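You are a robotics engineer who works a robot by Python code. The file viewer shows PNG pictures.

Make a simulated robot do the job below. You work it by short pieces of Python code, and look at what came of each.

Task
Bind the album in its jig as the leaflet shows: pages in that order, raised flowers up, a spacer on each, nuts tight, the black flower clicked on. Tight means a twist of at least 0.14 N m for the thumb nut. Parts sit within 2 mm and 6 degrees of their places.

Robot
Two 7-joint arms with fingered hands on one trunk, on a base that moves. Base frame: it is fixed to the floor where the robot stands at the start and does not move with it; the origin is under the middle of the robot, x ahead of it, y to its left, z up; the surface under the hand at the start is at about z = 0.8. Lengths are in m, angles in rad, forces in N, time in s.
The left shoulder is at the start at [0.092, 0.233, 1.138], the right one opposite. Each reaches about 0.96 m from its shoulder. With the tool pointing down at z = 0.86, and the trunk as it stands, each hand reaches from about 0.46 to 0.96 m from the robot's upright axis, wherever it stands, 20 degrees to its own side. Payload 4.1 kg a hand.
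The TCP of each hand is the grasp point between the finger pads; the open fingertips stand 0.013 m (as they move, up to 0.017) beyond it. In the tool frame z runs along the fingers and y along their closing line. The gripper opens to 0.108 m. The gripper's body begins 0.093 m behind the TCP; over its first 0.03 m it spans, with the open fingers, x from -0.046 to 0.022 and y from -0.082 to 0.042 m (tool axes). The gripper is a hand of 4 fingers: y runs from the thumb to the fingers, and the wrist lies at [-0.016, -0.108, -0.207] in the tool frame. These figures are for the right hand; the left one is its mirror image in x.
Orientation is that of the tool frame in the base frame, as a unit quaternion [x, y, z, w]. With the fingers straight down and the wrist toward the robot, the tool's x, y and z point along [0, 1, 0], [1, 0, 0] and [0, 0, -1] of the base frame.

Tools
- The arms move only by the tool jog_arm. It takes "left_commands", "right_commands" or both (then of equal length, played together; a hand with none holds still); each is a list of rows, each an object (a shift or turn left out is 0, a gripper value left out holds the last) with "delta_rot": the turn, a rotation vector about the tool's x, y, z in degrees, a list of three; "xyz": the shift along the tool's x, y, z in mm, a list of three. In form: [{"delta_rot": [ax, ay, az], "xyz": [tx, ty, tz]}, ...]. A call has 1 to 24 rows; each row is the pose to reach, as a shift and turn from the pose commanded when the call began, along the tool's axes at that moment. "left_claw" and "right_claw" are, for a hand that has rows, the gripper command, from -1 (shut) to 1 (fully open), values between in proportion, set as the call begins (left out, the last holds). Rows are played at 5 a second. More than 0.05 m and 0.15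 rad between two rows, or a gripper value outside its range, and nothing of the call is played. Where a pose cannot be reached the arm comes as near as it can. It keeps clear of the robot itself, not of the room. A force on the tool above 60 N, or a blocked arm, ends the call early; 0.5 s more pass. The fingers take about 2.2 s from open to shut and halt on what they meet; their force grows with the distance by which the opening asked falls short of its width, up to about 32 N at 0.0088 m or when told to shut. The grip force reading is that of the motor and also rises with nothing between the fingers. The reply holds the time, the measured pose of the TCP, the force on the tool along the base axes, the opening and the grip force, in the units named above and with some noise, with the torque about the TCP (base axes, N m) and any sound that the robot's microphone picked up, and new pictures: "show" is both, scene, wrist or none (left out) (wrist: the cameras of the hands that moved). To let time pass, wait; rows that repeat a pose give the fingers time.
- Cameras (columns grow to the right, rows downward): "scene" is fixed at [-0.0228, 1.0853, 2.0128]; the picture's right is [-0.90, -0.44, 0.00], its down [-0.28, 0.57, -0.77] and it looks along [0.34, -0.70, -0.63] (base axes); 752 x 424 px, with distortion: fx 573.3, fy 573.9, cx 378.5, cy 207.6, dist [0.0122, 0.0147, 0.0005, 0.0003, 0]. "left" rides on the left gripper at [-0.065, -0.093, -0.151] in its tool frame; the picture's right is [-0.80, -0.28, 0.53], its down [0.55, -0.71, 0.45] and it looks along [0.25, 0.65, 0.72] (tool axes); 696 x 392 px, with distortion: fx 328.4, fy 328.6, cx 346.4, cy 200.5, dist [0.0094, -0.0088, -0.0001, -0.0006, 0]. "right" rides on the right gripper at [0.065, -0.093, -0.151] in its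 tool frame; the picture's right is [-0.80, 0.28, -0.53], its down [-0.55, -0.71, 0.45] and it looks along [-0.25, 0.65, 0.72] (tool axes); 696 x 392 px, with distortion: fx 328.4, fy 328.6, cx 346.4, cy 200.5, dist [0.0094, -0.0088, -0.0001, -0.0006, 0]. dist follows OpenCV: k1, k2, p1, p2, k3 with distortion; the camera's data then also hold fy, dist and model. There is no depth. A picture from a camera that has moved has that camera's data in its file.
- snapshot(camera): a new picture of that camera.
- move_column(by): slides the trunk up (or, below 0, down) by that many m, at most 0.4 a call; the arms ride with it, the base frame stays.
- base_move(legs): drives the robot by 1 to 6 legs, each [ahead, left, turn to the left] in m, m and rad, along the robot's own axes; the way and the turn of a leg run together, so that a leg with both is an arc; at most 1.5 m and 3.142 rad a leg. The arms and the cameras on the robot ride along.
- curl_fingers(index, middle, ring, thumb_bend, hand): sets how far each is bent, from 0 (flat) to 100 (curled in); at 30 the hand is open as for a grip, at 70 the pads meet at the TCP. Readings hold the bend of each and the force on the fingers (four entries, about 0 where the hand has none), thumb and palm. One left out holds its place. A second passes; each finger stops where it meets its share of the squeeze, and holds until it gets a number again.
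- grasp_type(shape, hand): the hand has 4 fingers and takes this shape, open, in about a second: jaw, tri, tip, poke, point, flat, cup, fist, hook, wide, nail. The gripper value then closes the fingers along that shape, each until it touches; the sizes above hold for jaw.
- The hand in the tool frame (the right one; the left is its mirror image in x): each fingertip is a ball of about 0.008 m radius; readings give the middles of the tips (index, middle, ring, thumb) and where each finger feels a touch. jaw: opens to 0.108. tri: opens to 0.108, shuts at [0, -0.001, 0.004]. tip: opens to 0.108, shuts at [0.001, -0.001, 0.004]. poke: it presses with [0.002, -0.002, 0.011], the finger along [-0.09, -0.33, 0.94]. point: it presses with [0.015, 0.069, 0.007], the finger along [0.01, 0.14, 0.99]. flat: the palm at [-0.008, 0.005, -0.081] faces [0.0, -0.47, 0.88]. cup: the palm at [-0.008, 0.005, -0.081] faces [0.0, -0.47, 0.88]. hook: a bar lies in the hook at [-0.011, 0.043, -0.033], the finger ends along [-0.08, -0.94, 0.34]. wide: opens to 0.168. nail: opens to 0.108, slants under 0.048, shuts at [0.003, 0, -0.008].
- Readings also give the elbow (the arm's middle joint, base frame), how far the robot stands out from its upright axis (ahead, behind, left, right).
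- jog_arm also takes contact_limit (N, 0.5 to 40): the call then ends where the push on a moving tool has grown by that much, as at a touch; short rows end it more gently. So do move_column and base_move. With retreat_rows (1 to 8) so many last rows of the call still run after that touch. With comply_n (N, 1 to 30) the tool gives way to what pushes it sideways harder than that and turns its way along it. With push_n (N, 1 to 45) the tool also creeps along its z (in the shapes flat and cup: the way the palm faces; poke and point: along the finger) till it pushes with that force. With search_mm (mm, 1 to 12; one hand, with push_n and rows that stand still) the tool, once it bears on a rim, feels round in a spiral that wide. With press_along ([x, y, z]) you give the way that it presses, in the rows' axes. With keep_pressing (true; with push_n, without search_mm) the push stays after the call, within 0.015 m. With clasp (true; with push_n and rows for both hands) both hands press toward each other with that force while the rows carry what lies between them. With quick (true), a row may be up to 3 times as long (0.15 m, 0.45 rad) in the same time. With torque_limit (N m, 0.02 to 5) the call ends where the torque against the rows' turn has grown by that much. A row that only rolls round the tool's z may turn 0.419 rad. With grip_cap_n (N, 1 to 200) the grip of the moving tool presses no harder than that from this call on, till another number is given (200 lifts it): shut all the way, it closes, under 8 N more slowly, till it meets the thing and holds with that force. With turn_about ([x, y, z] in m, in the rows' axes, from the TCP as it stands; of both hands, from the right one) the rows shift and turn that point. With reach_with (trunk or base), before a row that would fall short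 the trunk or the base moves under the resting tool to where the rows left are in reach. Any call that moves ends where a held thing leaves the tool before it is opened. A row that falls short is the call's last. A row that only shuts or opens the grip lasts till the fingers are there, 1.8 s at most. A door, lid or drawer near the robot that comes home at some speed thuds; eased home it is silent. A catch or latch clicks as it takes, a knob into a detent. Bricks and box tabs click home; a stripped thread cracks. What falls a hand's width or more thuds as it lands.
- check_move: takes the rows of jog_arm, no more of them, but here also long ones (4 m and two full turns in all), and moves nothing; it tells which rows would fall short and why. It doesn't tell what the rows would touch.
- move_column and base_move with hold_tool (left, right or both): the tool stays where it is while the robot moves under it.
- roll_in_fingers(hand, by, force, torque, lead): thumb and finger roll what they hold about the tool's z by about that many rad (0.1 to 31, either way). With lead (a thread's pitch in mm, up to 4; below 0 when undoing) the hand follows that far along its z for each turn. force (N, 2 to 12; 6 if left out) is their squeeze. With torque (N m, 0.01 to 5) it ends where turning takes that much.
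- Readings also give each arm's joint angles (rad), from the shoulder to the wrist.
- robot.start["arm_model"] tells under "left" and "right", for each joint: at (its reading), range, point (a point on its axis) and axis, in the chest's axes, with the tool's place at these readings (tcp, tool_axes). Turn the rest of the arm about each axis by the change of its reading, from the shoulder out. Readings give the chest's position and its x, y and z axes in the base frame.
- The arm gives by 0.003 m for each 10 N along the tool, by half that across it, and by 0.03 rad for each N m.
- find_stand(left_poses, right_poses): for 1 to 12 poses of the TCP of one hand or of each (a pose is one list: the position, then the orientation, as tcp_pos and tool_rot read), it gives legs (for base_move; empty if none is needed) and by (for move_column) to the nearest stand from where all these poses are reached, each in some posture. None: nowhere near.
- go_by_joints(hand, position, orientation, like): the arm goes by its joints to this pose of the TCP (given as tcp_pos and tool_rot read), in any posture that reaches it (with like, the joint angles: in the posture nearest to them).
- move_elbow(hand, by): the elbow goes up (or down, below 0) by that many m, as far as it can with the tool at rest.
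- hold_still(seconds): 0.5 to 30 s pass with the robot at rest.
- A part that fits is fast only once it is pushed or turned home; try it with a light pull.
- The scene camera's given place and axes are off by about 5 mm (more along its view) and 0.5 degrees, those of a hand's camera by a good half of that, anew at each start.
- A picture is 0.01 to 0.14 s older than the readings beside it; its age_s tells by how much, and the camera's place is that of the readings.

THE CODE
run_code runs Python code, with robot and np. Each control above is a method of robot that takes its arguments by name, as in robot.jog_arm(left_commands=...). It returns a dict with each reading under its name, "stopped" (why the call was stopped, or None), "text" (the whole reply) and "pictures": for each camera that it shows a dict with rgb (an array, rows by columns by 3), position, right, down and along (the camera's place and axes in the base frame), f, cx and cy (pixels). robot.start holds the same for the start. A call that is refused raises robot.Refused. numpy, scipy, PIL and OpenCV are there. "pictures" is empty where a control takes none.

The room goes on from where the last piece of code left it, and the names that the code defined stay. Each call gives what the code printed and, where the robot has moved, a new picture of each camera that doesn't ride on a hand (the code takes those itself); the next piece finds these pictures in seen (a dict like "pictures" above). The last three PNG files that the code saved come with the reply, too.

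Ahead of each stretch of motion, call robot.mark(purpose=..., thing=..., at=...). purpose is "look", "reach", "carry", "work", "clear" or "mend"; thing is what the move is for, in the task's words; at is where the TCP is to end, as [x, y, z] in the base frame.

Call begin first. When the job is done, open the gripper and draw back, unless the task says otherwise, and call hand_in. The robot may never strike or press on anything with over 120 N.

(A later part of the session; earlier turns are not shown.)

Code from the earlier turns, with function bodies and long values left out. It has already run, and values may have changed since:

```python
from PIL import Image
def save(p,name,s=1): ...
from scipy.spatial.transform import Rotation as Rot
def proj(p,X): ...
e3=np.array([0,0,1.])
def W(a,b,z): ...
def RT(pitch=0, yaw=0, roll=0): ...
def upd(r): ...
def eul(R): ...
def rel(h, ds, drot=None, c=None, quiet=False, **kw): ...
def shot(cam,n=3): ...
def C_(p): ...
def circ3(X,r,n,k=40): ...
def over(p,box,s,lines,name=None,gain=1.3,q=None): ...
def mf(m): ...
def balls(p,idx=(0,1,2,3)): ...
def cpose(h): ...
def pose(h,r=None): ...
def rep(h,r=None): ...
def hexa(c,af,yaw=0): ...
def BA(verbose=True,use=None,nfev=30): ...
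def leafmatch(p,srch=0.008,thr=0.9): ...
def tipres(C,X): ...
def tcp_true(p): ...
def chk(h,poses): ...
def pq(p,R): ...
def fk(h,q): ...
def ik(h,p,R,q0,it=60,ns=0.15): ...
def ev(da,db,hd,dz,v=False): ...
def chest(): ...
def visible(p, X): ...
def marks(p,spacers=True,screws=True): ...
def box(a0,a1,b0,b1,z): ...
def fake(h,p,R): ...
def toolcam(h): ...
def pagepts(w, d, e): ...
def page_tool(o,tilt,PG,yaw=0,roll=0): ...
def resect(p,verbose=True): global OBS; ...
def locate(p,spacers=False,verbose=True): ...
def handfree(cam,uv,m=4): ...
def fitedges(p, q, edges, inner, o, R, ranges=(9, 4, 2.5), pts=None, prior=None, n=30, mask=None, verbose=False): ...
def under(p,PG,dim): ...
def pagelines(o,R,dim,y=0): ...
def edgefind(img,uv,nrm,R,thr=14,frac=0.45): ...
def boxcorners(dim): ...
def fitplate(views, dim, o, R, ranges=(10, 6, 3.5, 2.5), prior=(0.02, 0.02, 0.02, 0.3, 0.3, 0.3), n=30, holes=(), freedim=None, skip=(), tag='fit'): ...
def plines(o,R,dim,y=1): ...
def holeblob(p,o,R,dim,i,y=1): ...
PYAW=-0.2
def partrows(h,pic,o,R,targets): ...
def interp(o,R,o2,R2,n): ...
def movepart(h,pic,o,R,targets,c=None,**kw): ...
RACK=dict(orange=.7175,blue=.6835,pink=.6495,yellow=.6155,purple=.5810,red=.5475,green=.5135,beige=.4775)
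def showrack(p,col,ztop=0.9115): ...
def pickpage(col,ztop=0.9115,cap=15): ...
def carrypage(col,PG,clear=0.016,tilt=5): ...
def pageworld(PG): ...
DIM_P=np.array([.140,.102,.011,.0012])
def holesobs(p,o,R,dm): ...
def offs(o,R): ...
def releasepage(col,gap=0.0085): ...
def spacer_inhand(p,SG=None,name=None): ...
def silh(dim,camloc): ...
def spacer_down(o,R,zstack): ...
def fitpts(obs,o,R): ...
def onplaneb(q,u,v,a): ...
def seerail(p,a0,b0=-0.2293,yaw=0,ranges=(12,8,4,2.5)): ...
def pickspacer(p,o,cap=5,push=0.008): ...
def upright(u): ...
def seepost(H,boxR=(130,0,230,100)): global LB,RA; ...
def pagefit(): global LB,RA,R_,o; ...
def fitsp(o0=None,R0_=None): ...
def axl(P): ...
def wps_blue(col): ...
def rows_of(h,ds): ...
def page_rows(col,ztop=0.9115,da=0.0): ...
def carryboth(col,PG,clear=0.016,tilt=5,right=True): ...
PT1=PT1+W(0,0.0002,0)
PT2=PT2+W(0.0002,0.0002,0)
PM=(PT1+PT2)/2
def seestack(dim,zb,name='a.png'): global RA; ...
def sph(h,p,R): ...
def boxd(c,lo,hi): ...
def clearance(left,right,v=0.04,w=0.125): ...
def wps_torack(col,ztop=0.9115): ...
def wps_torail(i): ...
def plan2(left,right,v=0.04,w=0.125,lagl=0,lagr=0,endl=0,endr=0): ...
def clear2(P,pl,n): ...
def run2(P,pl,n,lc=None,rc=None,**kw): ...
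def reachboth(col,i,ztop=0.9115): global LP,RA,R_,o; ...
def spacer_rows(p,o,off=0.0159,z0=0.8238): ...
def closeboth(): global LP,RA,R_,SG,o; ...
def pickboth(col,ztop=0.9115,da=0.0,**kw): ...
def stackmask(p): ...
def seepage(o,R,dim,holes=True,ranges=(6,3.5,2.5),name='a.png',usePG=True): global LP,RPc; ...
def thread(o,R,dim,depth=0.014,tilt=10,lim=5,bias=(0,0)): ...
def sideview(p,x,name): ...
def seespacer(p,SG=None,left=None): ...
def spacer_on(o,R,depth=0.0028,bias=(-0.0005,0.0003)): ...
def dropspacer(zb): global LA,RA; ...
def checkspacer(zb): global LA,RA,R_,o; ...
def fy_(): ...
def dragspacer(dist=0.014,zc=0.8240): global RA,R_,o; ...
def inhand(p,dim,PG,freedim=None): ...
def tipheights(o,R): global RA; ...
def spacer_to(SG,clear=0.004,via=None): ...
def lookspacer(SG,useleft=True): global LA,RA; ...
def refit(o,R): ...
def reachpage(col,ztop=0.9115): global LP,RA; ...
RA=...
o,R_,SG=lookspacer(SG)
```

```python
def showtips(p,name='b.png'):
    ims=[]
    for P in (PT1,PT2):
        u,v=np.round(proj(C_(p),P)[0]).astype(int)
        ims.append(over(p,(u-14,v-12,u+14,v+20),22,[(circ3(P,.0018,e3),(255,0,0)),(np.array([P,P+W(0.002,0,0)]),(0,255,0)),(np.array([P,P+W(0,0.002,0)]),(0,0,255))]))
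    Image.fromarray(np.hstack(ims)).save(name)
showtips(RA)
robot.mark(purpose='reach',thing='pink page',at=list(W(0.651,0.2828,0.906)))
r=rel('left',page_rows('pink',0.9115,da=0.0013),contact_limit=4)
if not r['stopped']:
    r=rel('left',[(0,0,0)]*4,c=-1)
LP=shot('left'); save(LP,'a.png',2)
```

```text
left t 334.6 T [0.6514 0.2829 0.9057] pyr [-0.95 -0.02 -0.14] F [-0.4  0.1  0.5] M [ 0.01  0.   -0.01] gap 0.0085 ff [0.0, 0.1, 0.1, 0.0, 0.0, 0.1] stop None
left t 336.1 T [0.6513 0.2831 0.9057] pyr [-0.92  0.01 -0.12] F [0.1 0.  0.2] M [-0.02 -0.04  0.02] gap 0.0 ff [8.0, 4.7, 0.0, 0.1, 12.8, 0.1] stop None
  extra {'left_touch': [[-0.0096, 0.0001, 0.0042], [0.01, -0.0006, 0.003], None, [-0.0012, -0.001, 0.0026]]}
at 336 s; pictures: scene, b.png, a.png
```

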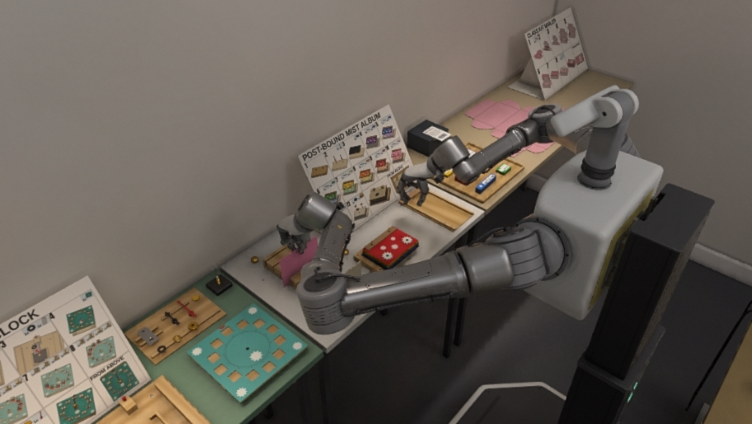

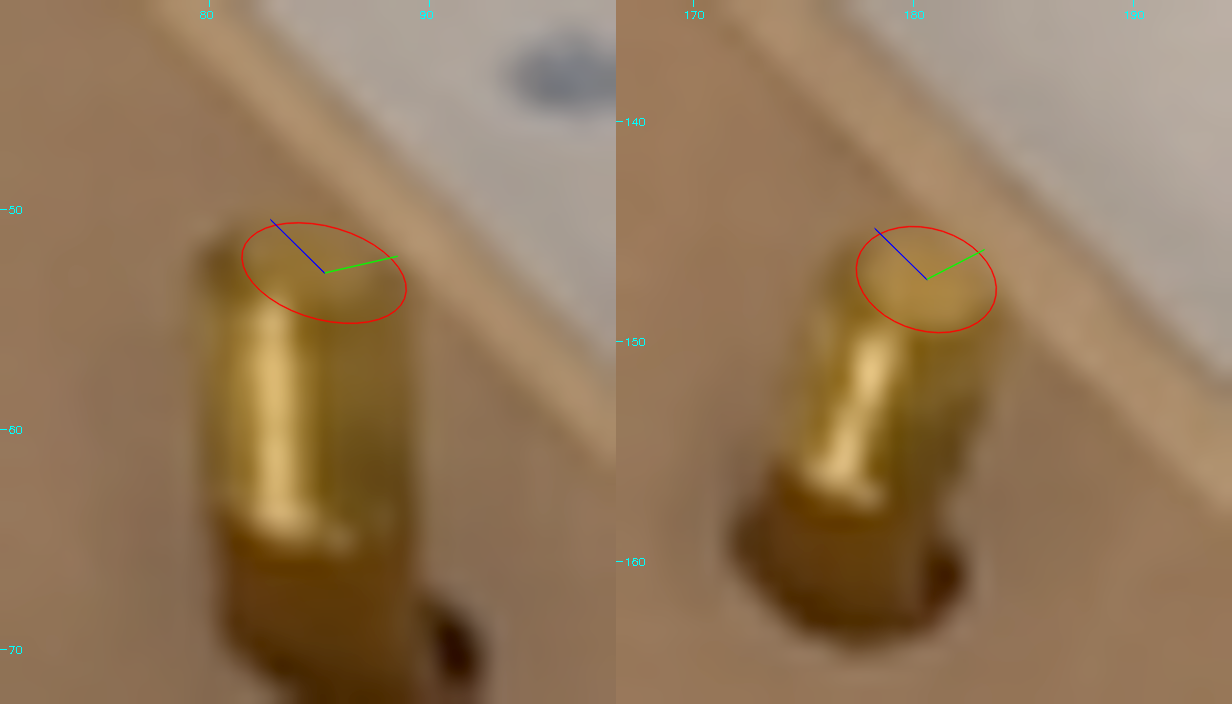

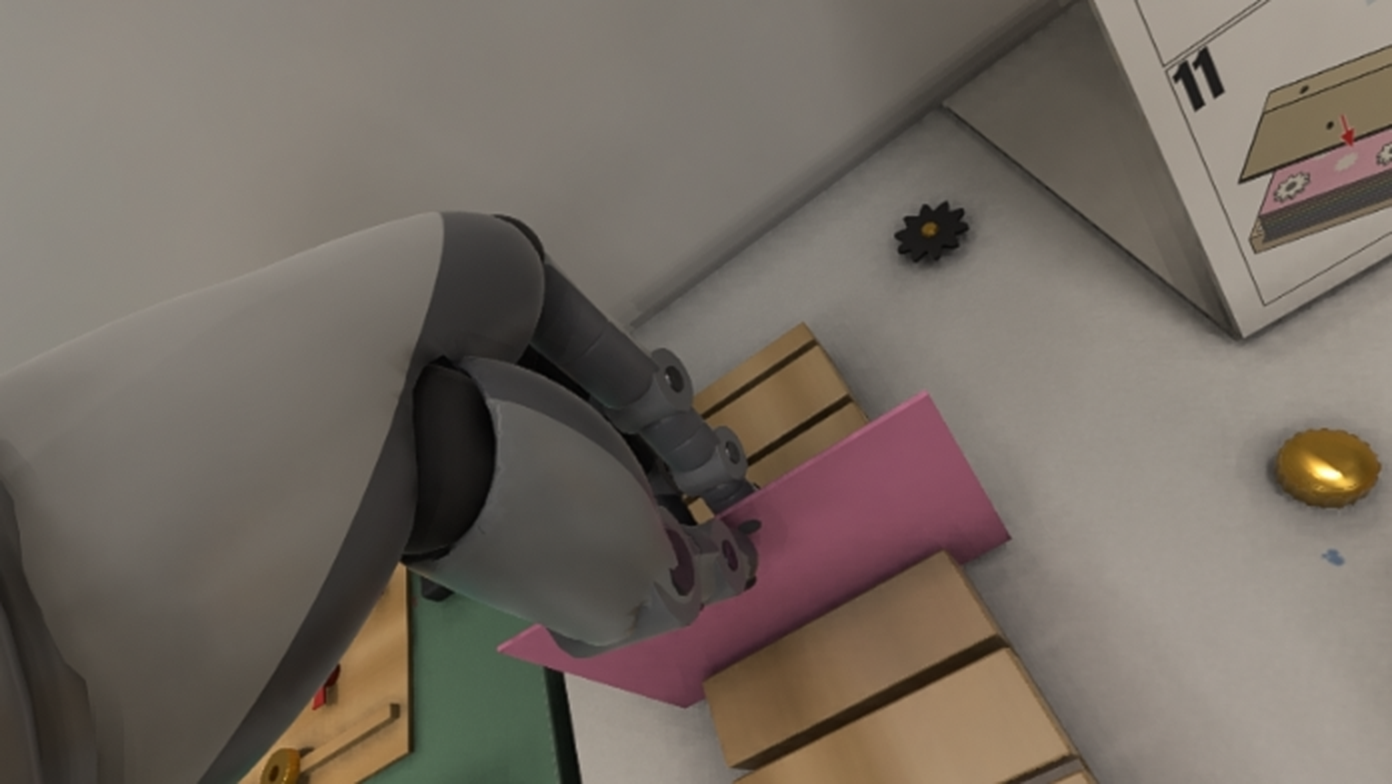

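```python
PG0=(np.array([0.0,-0.012,0.0875]),Rot.from_rotvec(np.radians([7,-0.3,0.0])).as_matrix())
RACK['pink']=0.6505
r=carryboth('pink',PG0,clear=0.015,tilt=8,right=None)
PG,_=inhand(shot('left'),DIM_P,PG0)
o,R_=seepage(None,None,DIM_P)
```

```text
left t 340.7 T [0.4607 0.042  0.8893] pyr [88.68  0.15  0.23] F [-0.4 -1.3 -0.9] M [-0.02  0.    0.02] gap 0.0001 ff [7.3, 4.4, 0.0, 0.0, 11.9, 0.0] stop None
  extra {'left_touch': [[-0.0089, -0.0008, 0.0025], [0.0103, 0.0012, 0.0027], None, [-0.0023, -0.0005, 0.003]]}
inhand [  1.4 -12.8  83.6] [ 7.36 -0.46  1.78] [(50, 47, 0.09)] [0.14   0.102  0.011  0.0012]
  by hand  [81.39 -0.49  1.84] R [-5.4 -0.8 11.4] L [-4.9 -0.4 14. ]
  left cam [81.39 -0.5   1.85] R [-5.4 -0.8 11.4] L [-4.9 -0.4 14. ] [(50, 48, 0.1)] 
  right cam [81.16 -0.37  2.28] R [-4.8 -0.5 11.1] L [-4.5 -0.  14.3] [(63, 61, 0.11)] 2
  both     [81.28 -0.34  1.73] R [-4.9 -0.7 11.6] L [-4.6 -0.2 14. ] [(63, 58, 0.14), (51, 47, 0.12)]
at 341 s; pictures: scene, a.png
```

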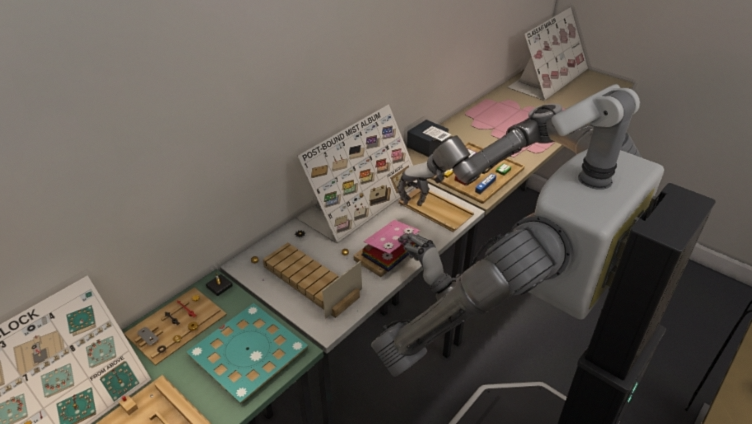

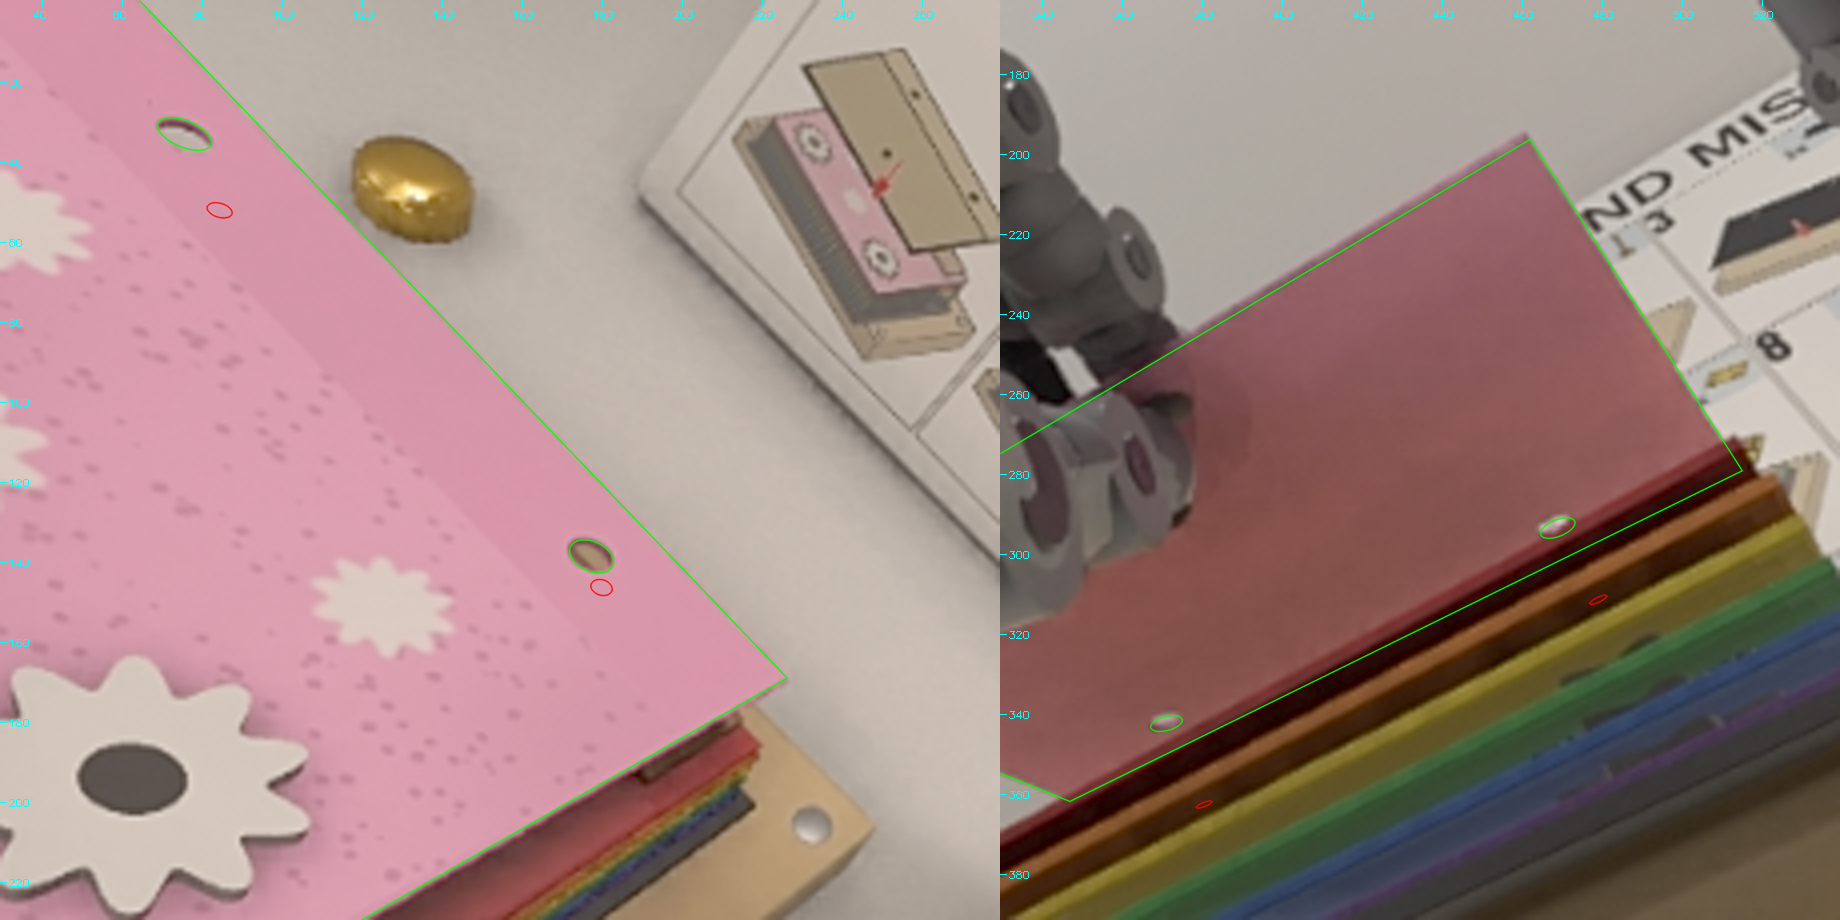

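```python
r=movepart('left',LP,o,R_,interp(o,R_,PM+W(-0.0012,-0.0007,0.0032),RT(78,PYAW),3))
o,R_=seepage(None,None,DIM_P)
```

```text
left t 341.8 T [0.4651 0.0438 0.8839] pyr [85.75  0.15 -1.66] F [-0.5  0.2 -0.4] M [-0.   -0.02  0.02] gap 0.0 ff [7.2, 4.4, 0.0, 0.0, 11.9, 0.0] stop None
  extra {'left_touch': [[-0.0098, 0.0005, 0.0032], [0.0101, 0.0004, 0.0028], None, [-0.0019, -0.0013, 0.0035]]}
  by hand  [78.45 -0.59  0.  ] R [-2.  -0.8  4. ] L [-1.4 -0.3  4. ]
  left cam [ 7.846e+01 -5.100e-01  3.000e-02] R [-1.8 -0.7  3.9] L [-1.3 -0.2  3.9] [(44, 38, 0.1)] 
  right cam [78.25 -0.5   0.49] R [-1.7 -0.3  2.8] L [-1.2  0.2  3.5] [(74, 74, 0.14)] 2
  both     [78.14 -0.5   0.22] R [-1.9 -0.6  3.4] L [-1.4 -0.1  3.7] [(74, 70, 0.15), (43, 39, 0.17)]
at 342 s; pictures: scene, a.png
```

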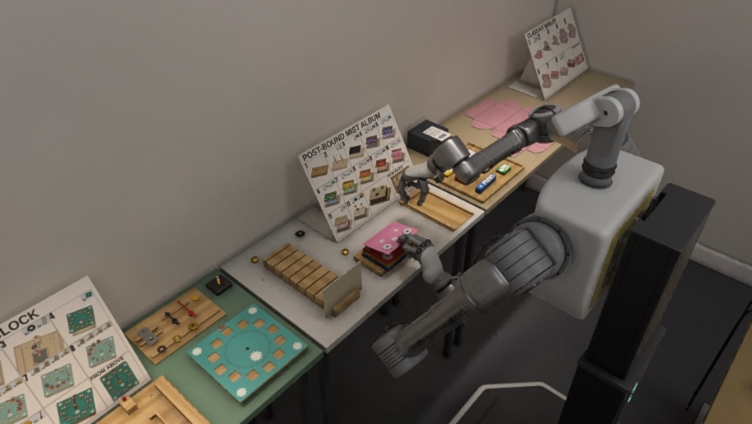

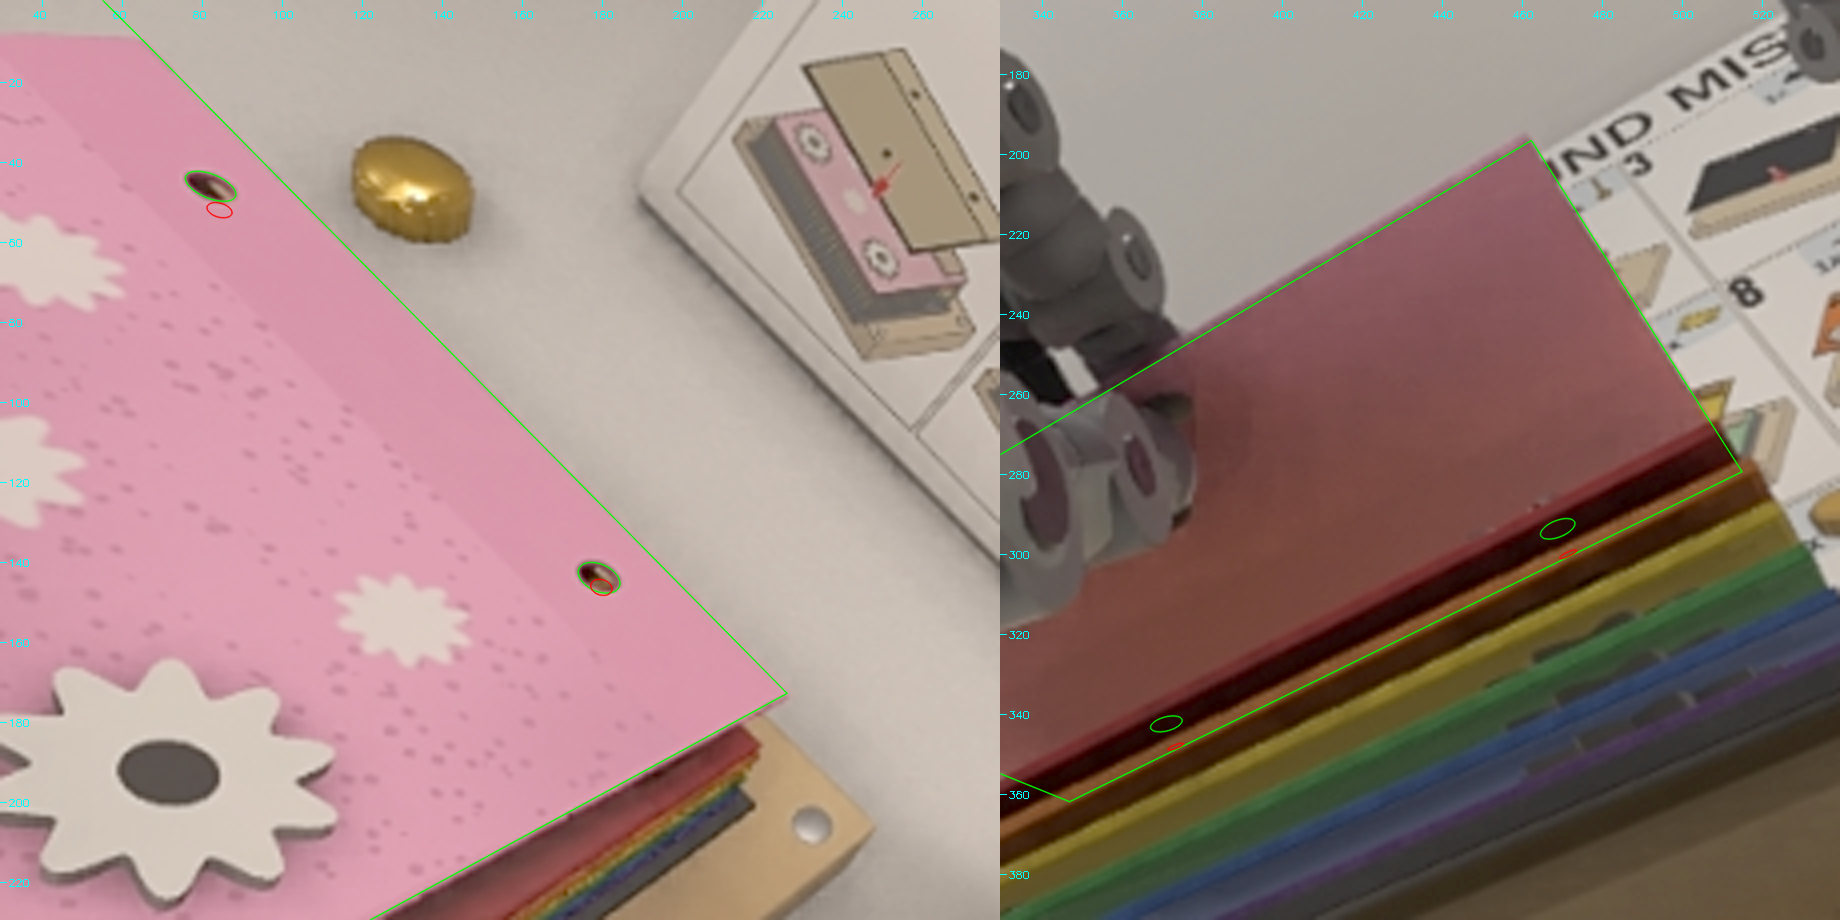

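```python
o,R_=thread(o,R_,DIM_P,0.0102,16,bias=(-0.0007,-0.0001))
```

```text
left t 343.5 T [0.4675 0.0449 0.8759] pyr [81.42  0.89 -2.16] F [-0.1 -0.4  0.1] M [ 0.   -0.01  0.03] gap 0.0 ff [6.9, 4.4, 0.0, 0.0, 11.2, 0.1] stop None
  extra {'left_touch': [[-0.0086, -0.0004, 0.0043], [0.0105, 0.0008, 0.003], None, [-0.0019, -0.0018, 0.0034]]}
  by hand  [ 7.411e+01 -1.000e-02 -6.000e-01] R [ -1.9   0.1 -10. ] L [ -2.1   0.6 -10.8]
  left cam [76.66 -0.32 -0.53] R [ 0.4 -0.2 -6.3] L [ 0.7  0.3 -7. ] [(35, 29, 0.15)] 
  right cam [76.49 -0.26  0.56] R [-0.7  0.5 -7.8] L [-0.5  1.  -7. ] [(76, 75, 0.09)] 0
  both     [76.31 -0.21  0.41] R [-0.9  0.3 -7.3] L [-0.8  0.8 -6.7] [(76, 74, 0.11), (32, 21, 0.21)]
at 344 s; pictures: scene, a.png
```

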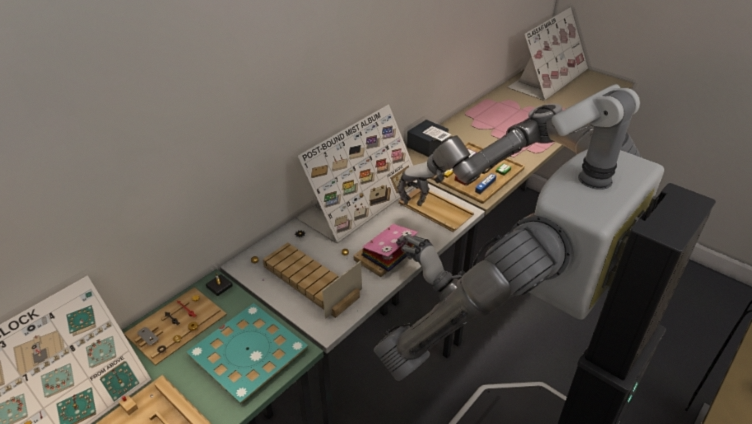

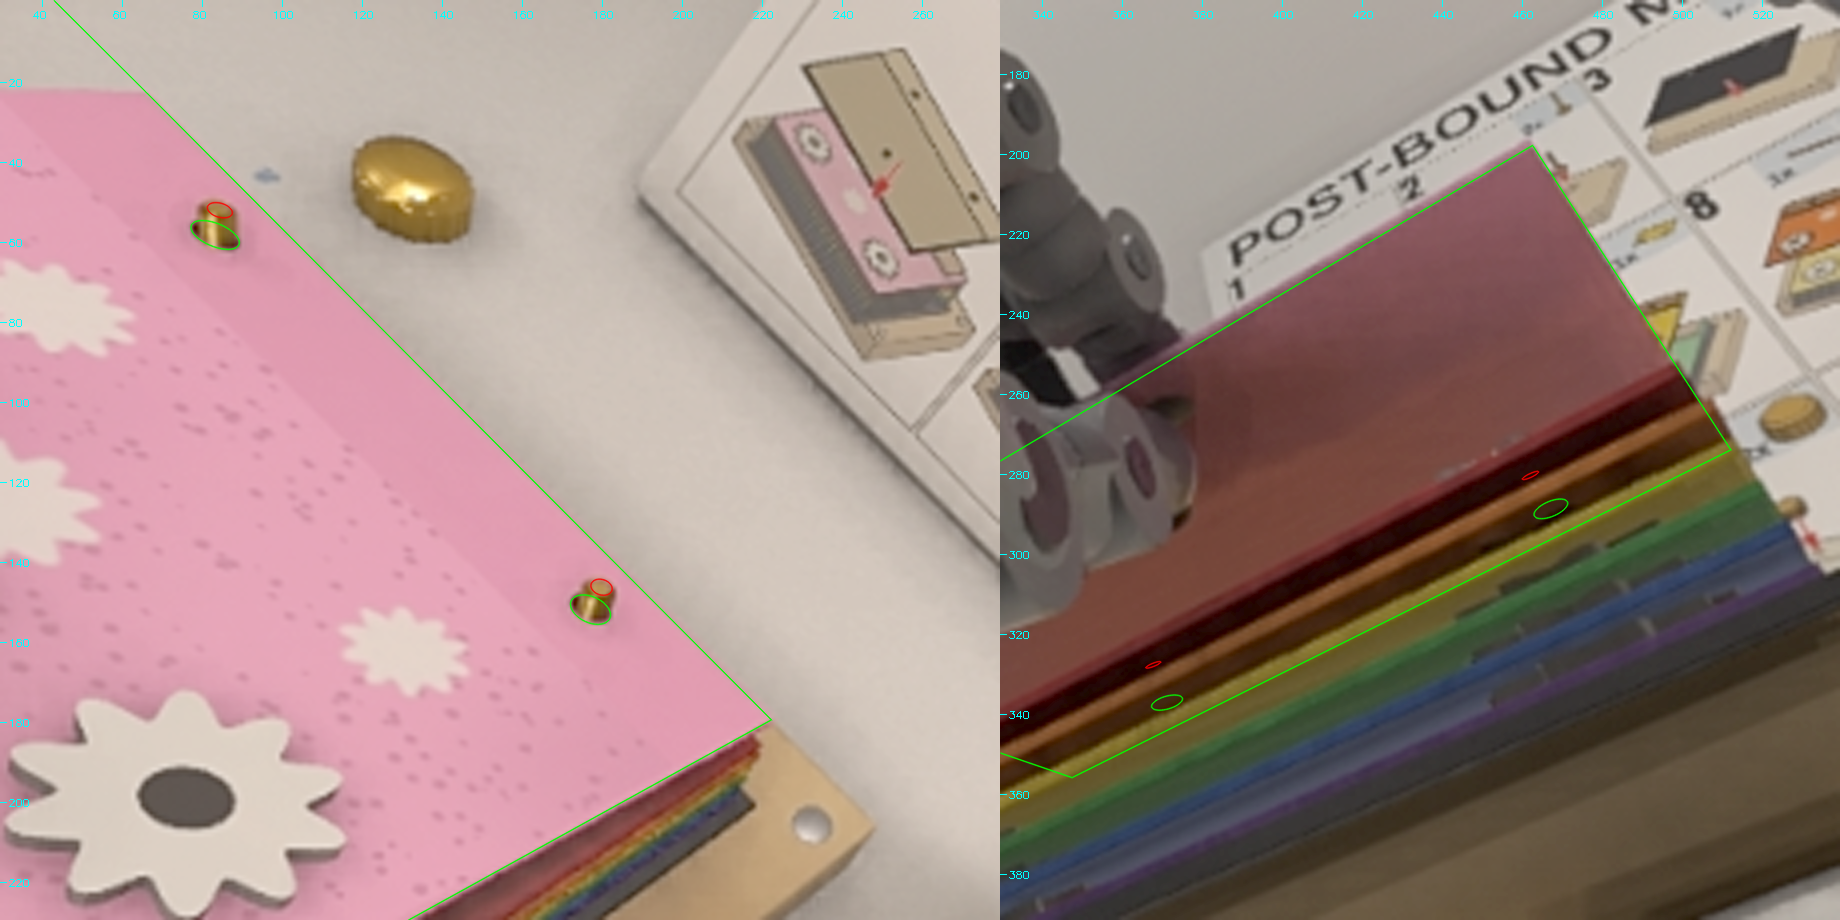

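```python
r=rel('left',[(0.0009,-0.0005,0),(0.0018,-0.0007,0)],drot=[(0,0.6,0),(0,2.0,0)],contact_limit=4)
o,R_=seepage(o,R_,DIM_P,holes=False,ranges=(10,6,3.5,2.5))
```

```text
left t 344.4 T [0.4686 0.0445 0.8755] pyr [79.56  0.92 -1.94] F [-0.3 -0.5  1. ] M [-0.03 -0.04  0.01] gap 0.0 ff [5.5, 4.3, 0.0, 0.0, 9.4, 0.1] stop None
  extra {'left_touch': [[-0.0101, 0.0028, 0.0054], [0.0082, 0.0029, 0.0048], None, [-0.0024, 0.0029, 0.0007]]}
  by hand  [ 7.223e+01  1.000e-02 -3.500e-01] R [ -0.7  -0.2 -12.5] L [ -0.9   0.3 -13. ]
  left cam [76.8   1.92 -8.16] R [7.8 1.3 2.2] L [ 5.   1.  -9.2] [(43, 37, 0.1)] 
  right cam [71.25  2.33 -3.4 ] R [  9.4   4.7 -10. ] L [  5.9   5.  -14.8] [(74, 62, 0.14)] 0
  both     [71.59  2.25 -3.41] R [  9.8   5.  -10.7] L [  6.4   5.3 -15.5] [(71, 65, 0.17), (5, 3, 0.57)]
at 347 s; pictures: scene, a.png
```

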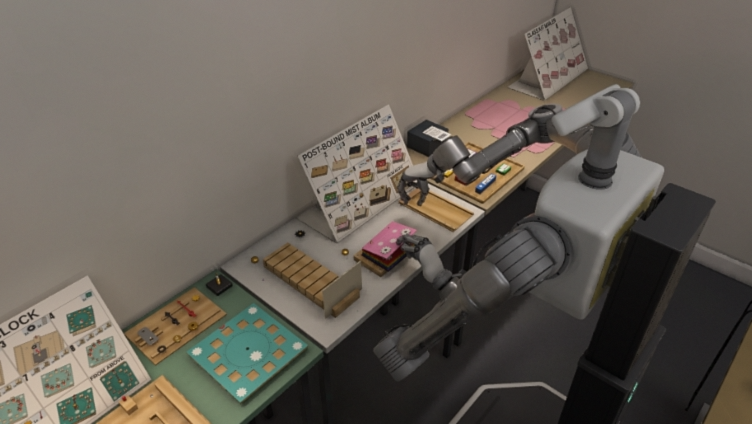

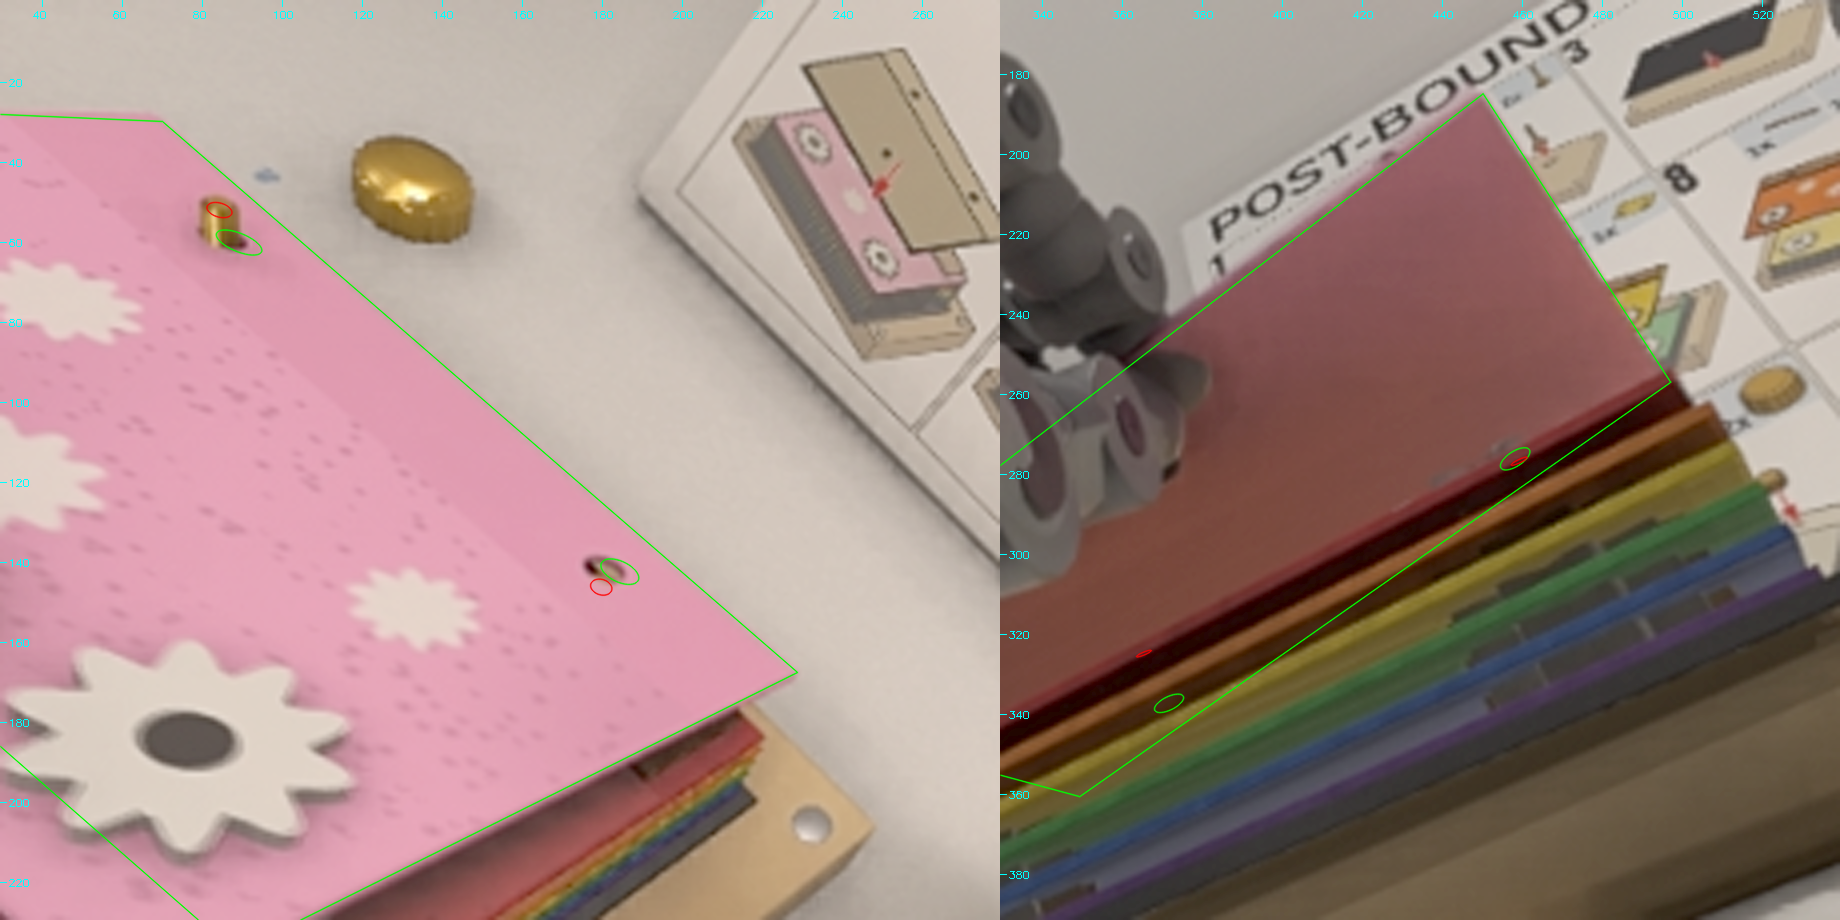

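```python
r=upd(robot.hold_still(seconds=0.5)); rep('left'); print(r['left_fingertips'],r['left_bend'])
LP=locate(shot('left'),verbose=False); RPc=locate(shot('right'),verbose=False)
best=[]
for roll in(-6,-8,-10):
  for pit in (75,78):
    R1=RT(pit,1,roll); o1=PT1+W(0.001,0,-0.008)-R1@np.array([.04,0,0])
    oo,RR,_,s=fitplate([(RPc,C_(RPc),None),(LP,C_(LP),stackmask(LP))],DIM_P,o1,R1,ranges=(10,6,3.5,2.5),prior=(.002,.004,.002,.05,.05,.05))
    best.append((sum(x[1] for x in s),oo,RR,s)); print(roll,pit,eul(RR),offs(oo,RR),s)
_,o,R_,s=max(best,key=lambda x:x[0])
posts=[(circ3(PT1,.0015,e3),(255,0,0)),(circ3(PT2,.0015,e3),(255,0,0))]
Image.fromarray(np.hstack([over(RPc,(30,0,280,230),4,plines(o,R_,DIM_P)+posts,gain=1.5),over(LP,(300,162,540,392),4,plines(o,R_,DIM_P,0)+posts,gain=1.5)])).save('a.png')
tp,tR=tcp_true(LP); print((tR.T@(o-tp)*1000).round(1),np.degrees(Rot.from_matrix(tR.T@R_).as_rotvec()).round(1))
```

```text
left t 351.1 T [0.4683 0.0446 0.8752] pyr [79.56  0.86 -1.87] F [-0.2 -0.4  1. ] M [ 0.05 -0.03 -0.04] gap 0.0 ff [0.0, 0.0, 0.0, 0.1, 0.0, 0.0] stop None
[[-0.0112, 0.0047, 0.0051], [0.0091, 0.0033, 0.0024], [0.0269, -0.004, -0.071], [-0.0016, -0.0016, 0.0007]] [70.0, 71.0, 100.0, 73.0]
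-6 75 [70.3   4.27 -4.04] R [ 3.1  4.5 -4.9] L [ -3.    4.6 -10.6] [(28, 17, 0.31), (13, 7, 0.53)]
-6 78 [73.33  0.76 -5.31] R [ 1.1  3.6 -3.3] L [ -0.2   3.8 -10.7] [(29, 19, 0.34), (8, 3, 0.94)]
-8 75 [68.59 -0.72 -5.7 ] R [ 0.3  3.4 -3.9] L [  1.1   3.5 -11.9] [(52, 38, 0.24), (17, 6, 1.26)]
-8 78 [72.22 -0.78 -5.44] R [ 1.   4.1 -4.8] L [  1.9   4.3 -12.4] [(40, 23, 0.48), (12, 6, 0.55)]
-10 75 [69.08 -1.16 -5.3 ] R [-1.   3.9 -4. ] L [  0.4   4.1 -11.4] [(53, 37, 0.26), (11, 7, 0.38)]
-10 78 [70.17 -1.52 -6.12] R [-0.5  2.9 -2.4] L [  1.4   3.  -10.9] [(54, 37, 0.24), (18, 8, 0.79)]
[ 4.1 -6.5 83.7] [ 9.6 -3.4 -3.4]
at 354 s; pictures: scene, a.png
```

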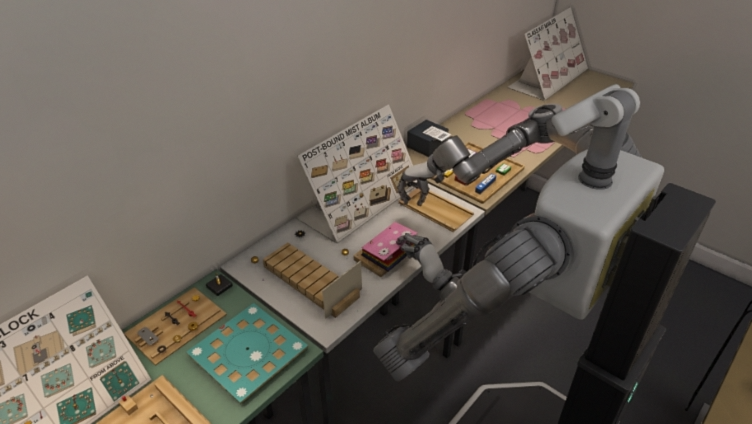

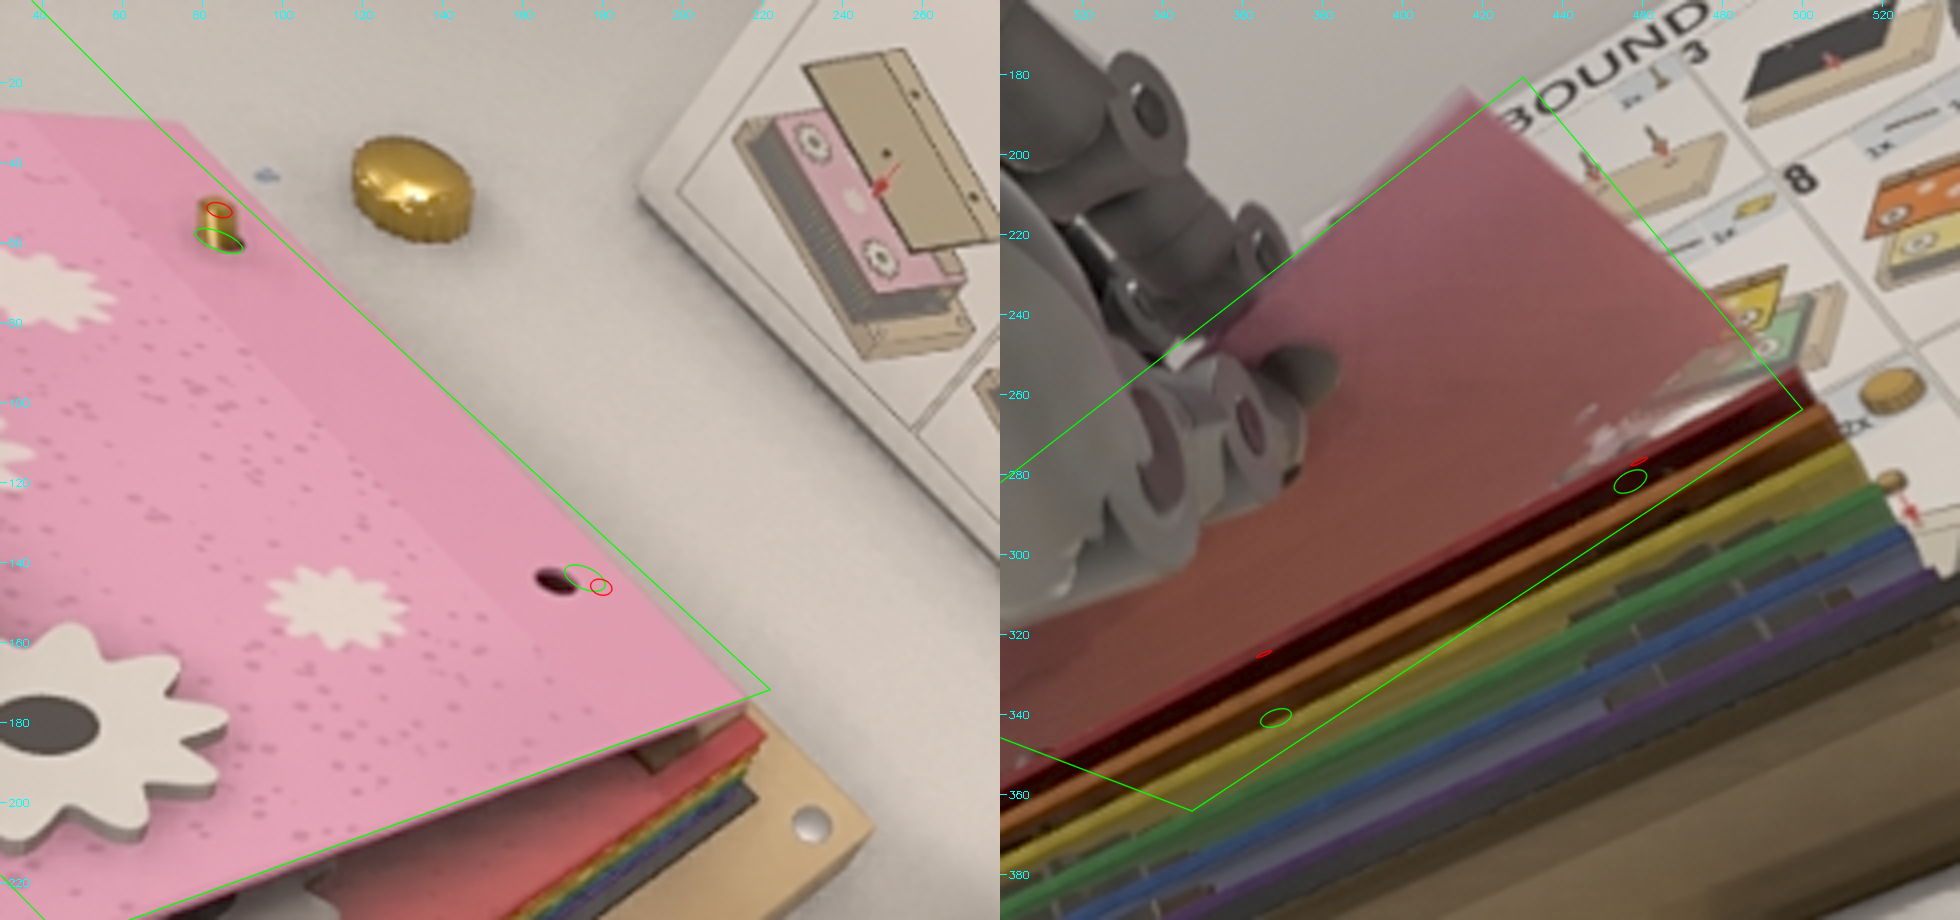

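```python
robot.mark(purpose='mend',thing='pink page',at=list(pose('left')[0]))
r=rel('left',[(0,0,0)]*3,grip_cap_n=4); print(r['left_fingertips'],r['left_bend'])
LP=shot('left',1); RPc=shot('right',1)
save(LP,'a.png',2); save(RPc,'b.png',2)
```

```text
left t 359.1 T [0.4683 0.0436 0.8775] pyr [79.23  0.89 -2.14] F [-0.2 -0.6  0.5] M [ 0.05 -0.02 -0.02] gap 0.0 ff [0.0, 0.0, 0.1, 0.0, 0.0, 0.1] stop None
[[-0.0092, 0.0048, 0.006], [0.0107, 0.0048, 0.003], [0.0272, -0.0049, -0.0708], [-0.002, -0.0033, 0.0019]] [70.0, 71.0, 100.0, 70.0]
at 359 s; pictures: scene, a.png, b.png
```

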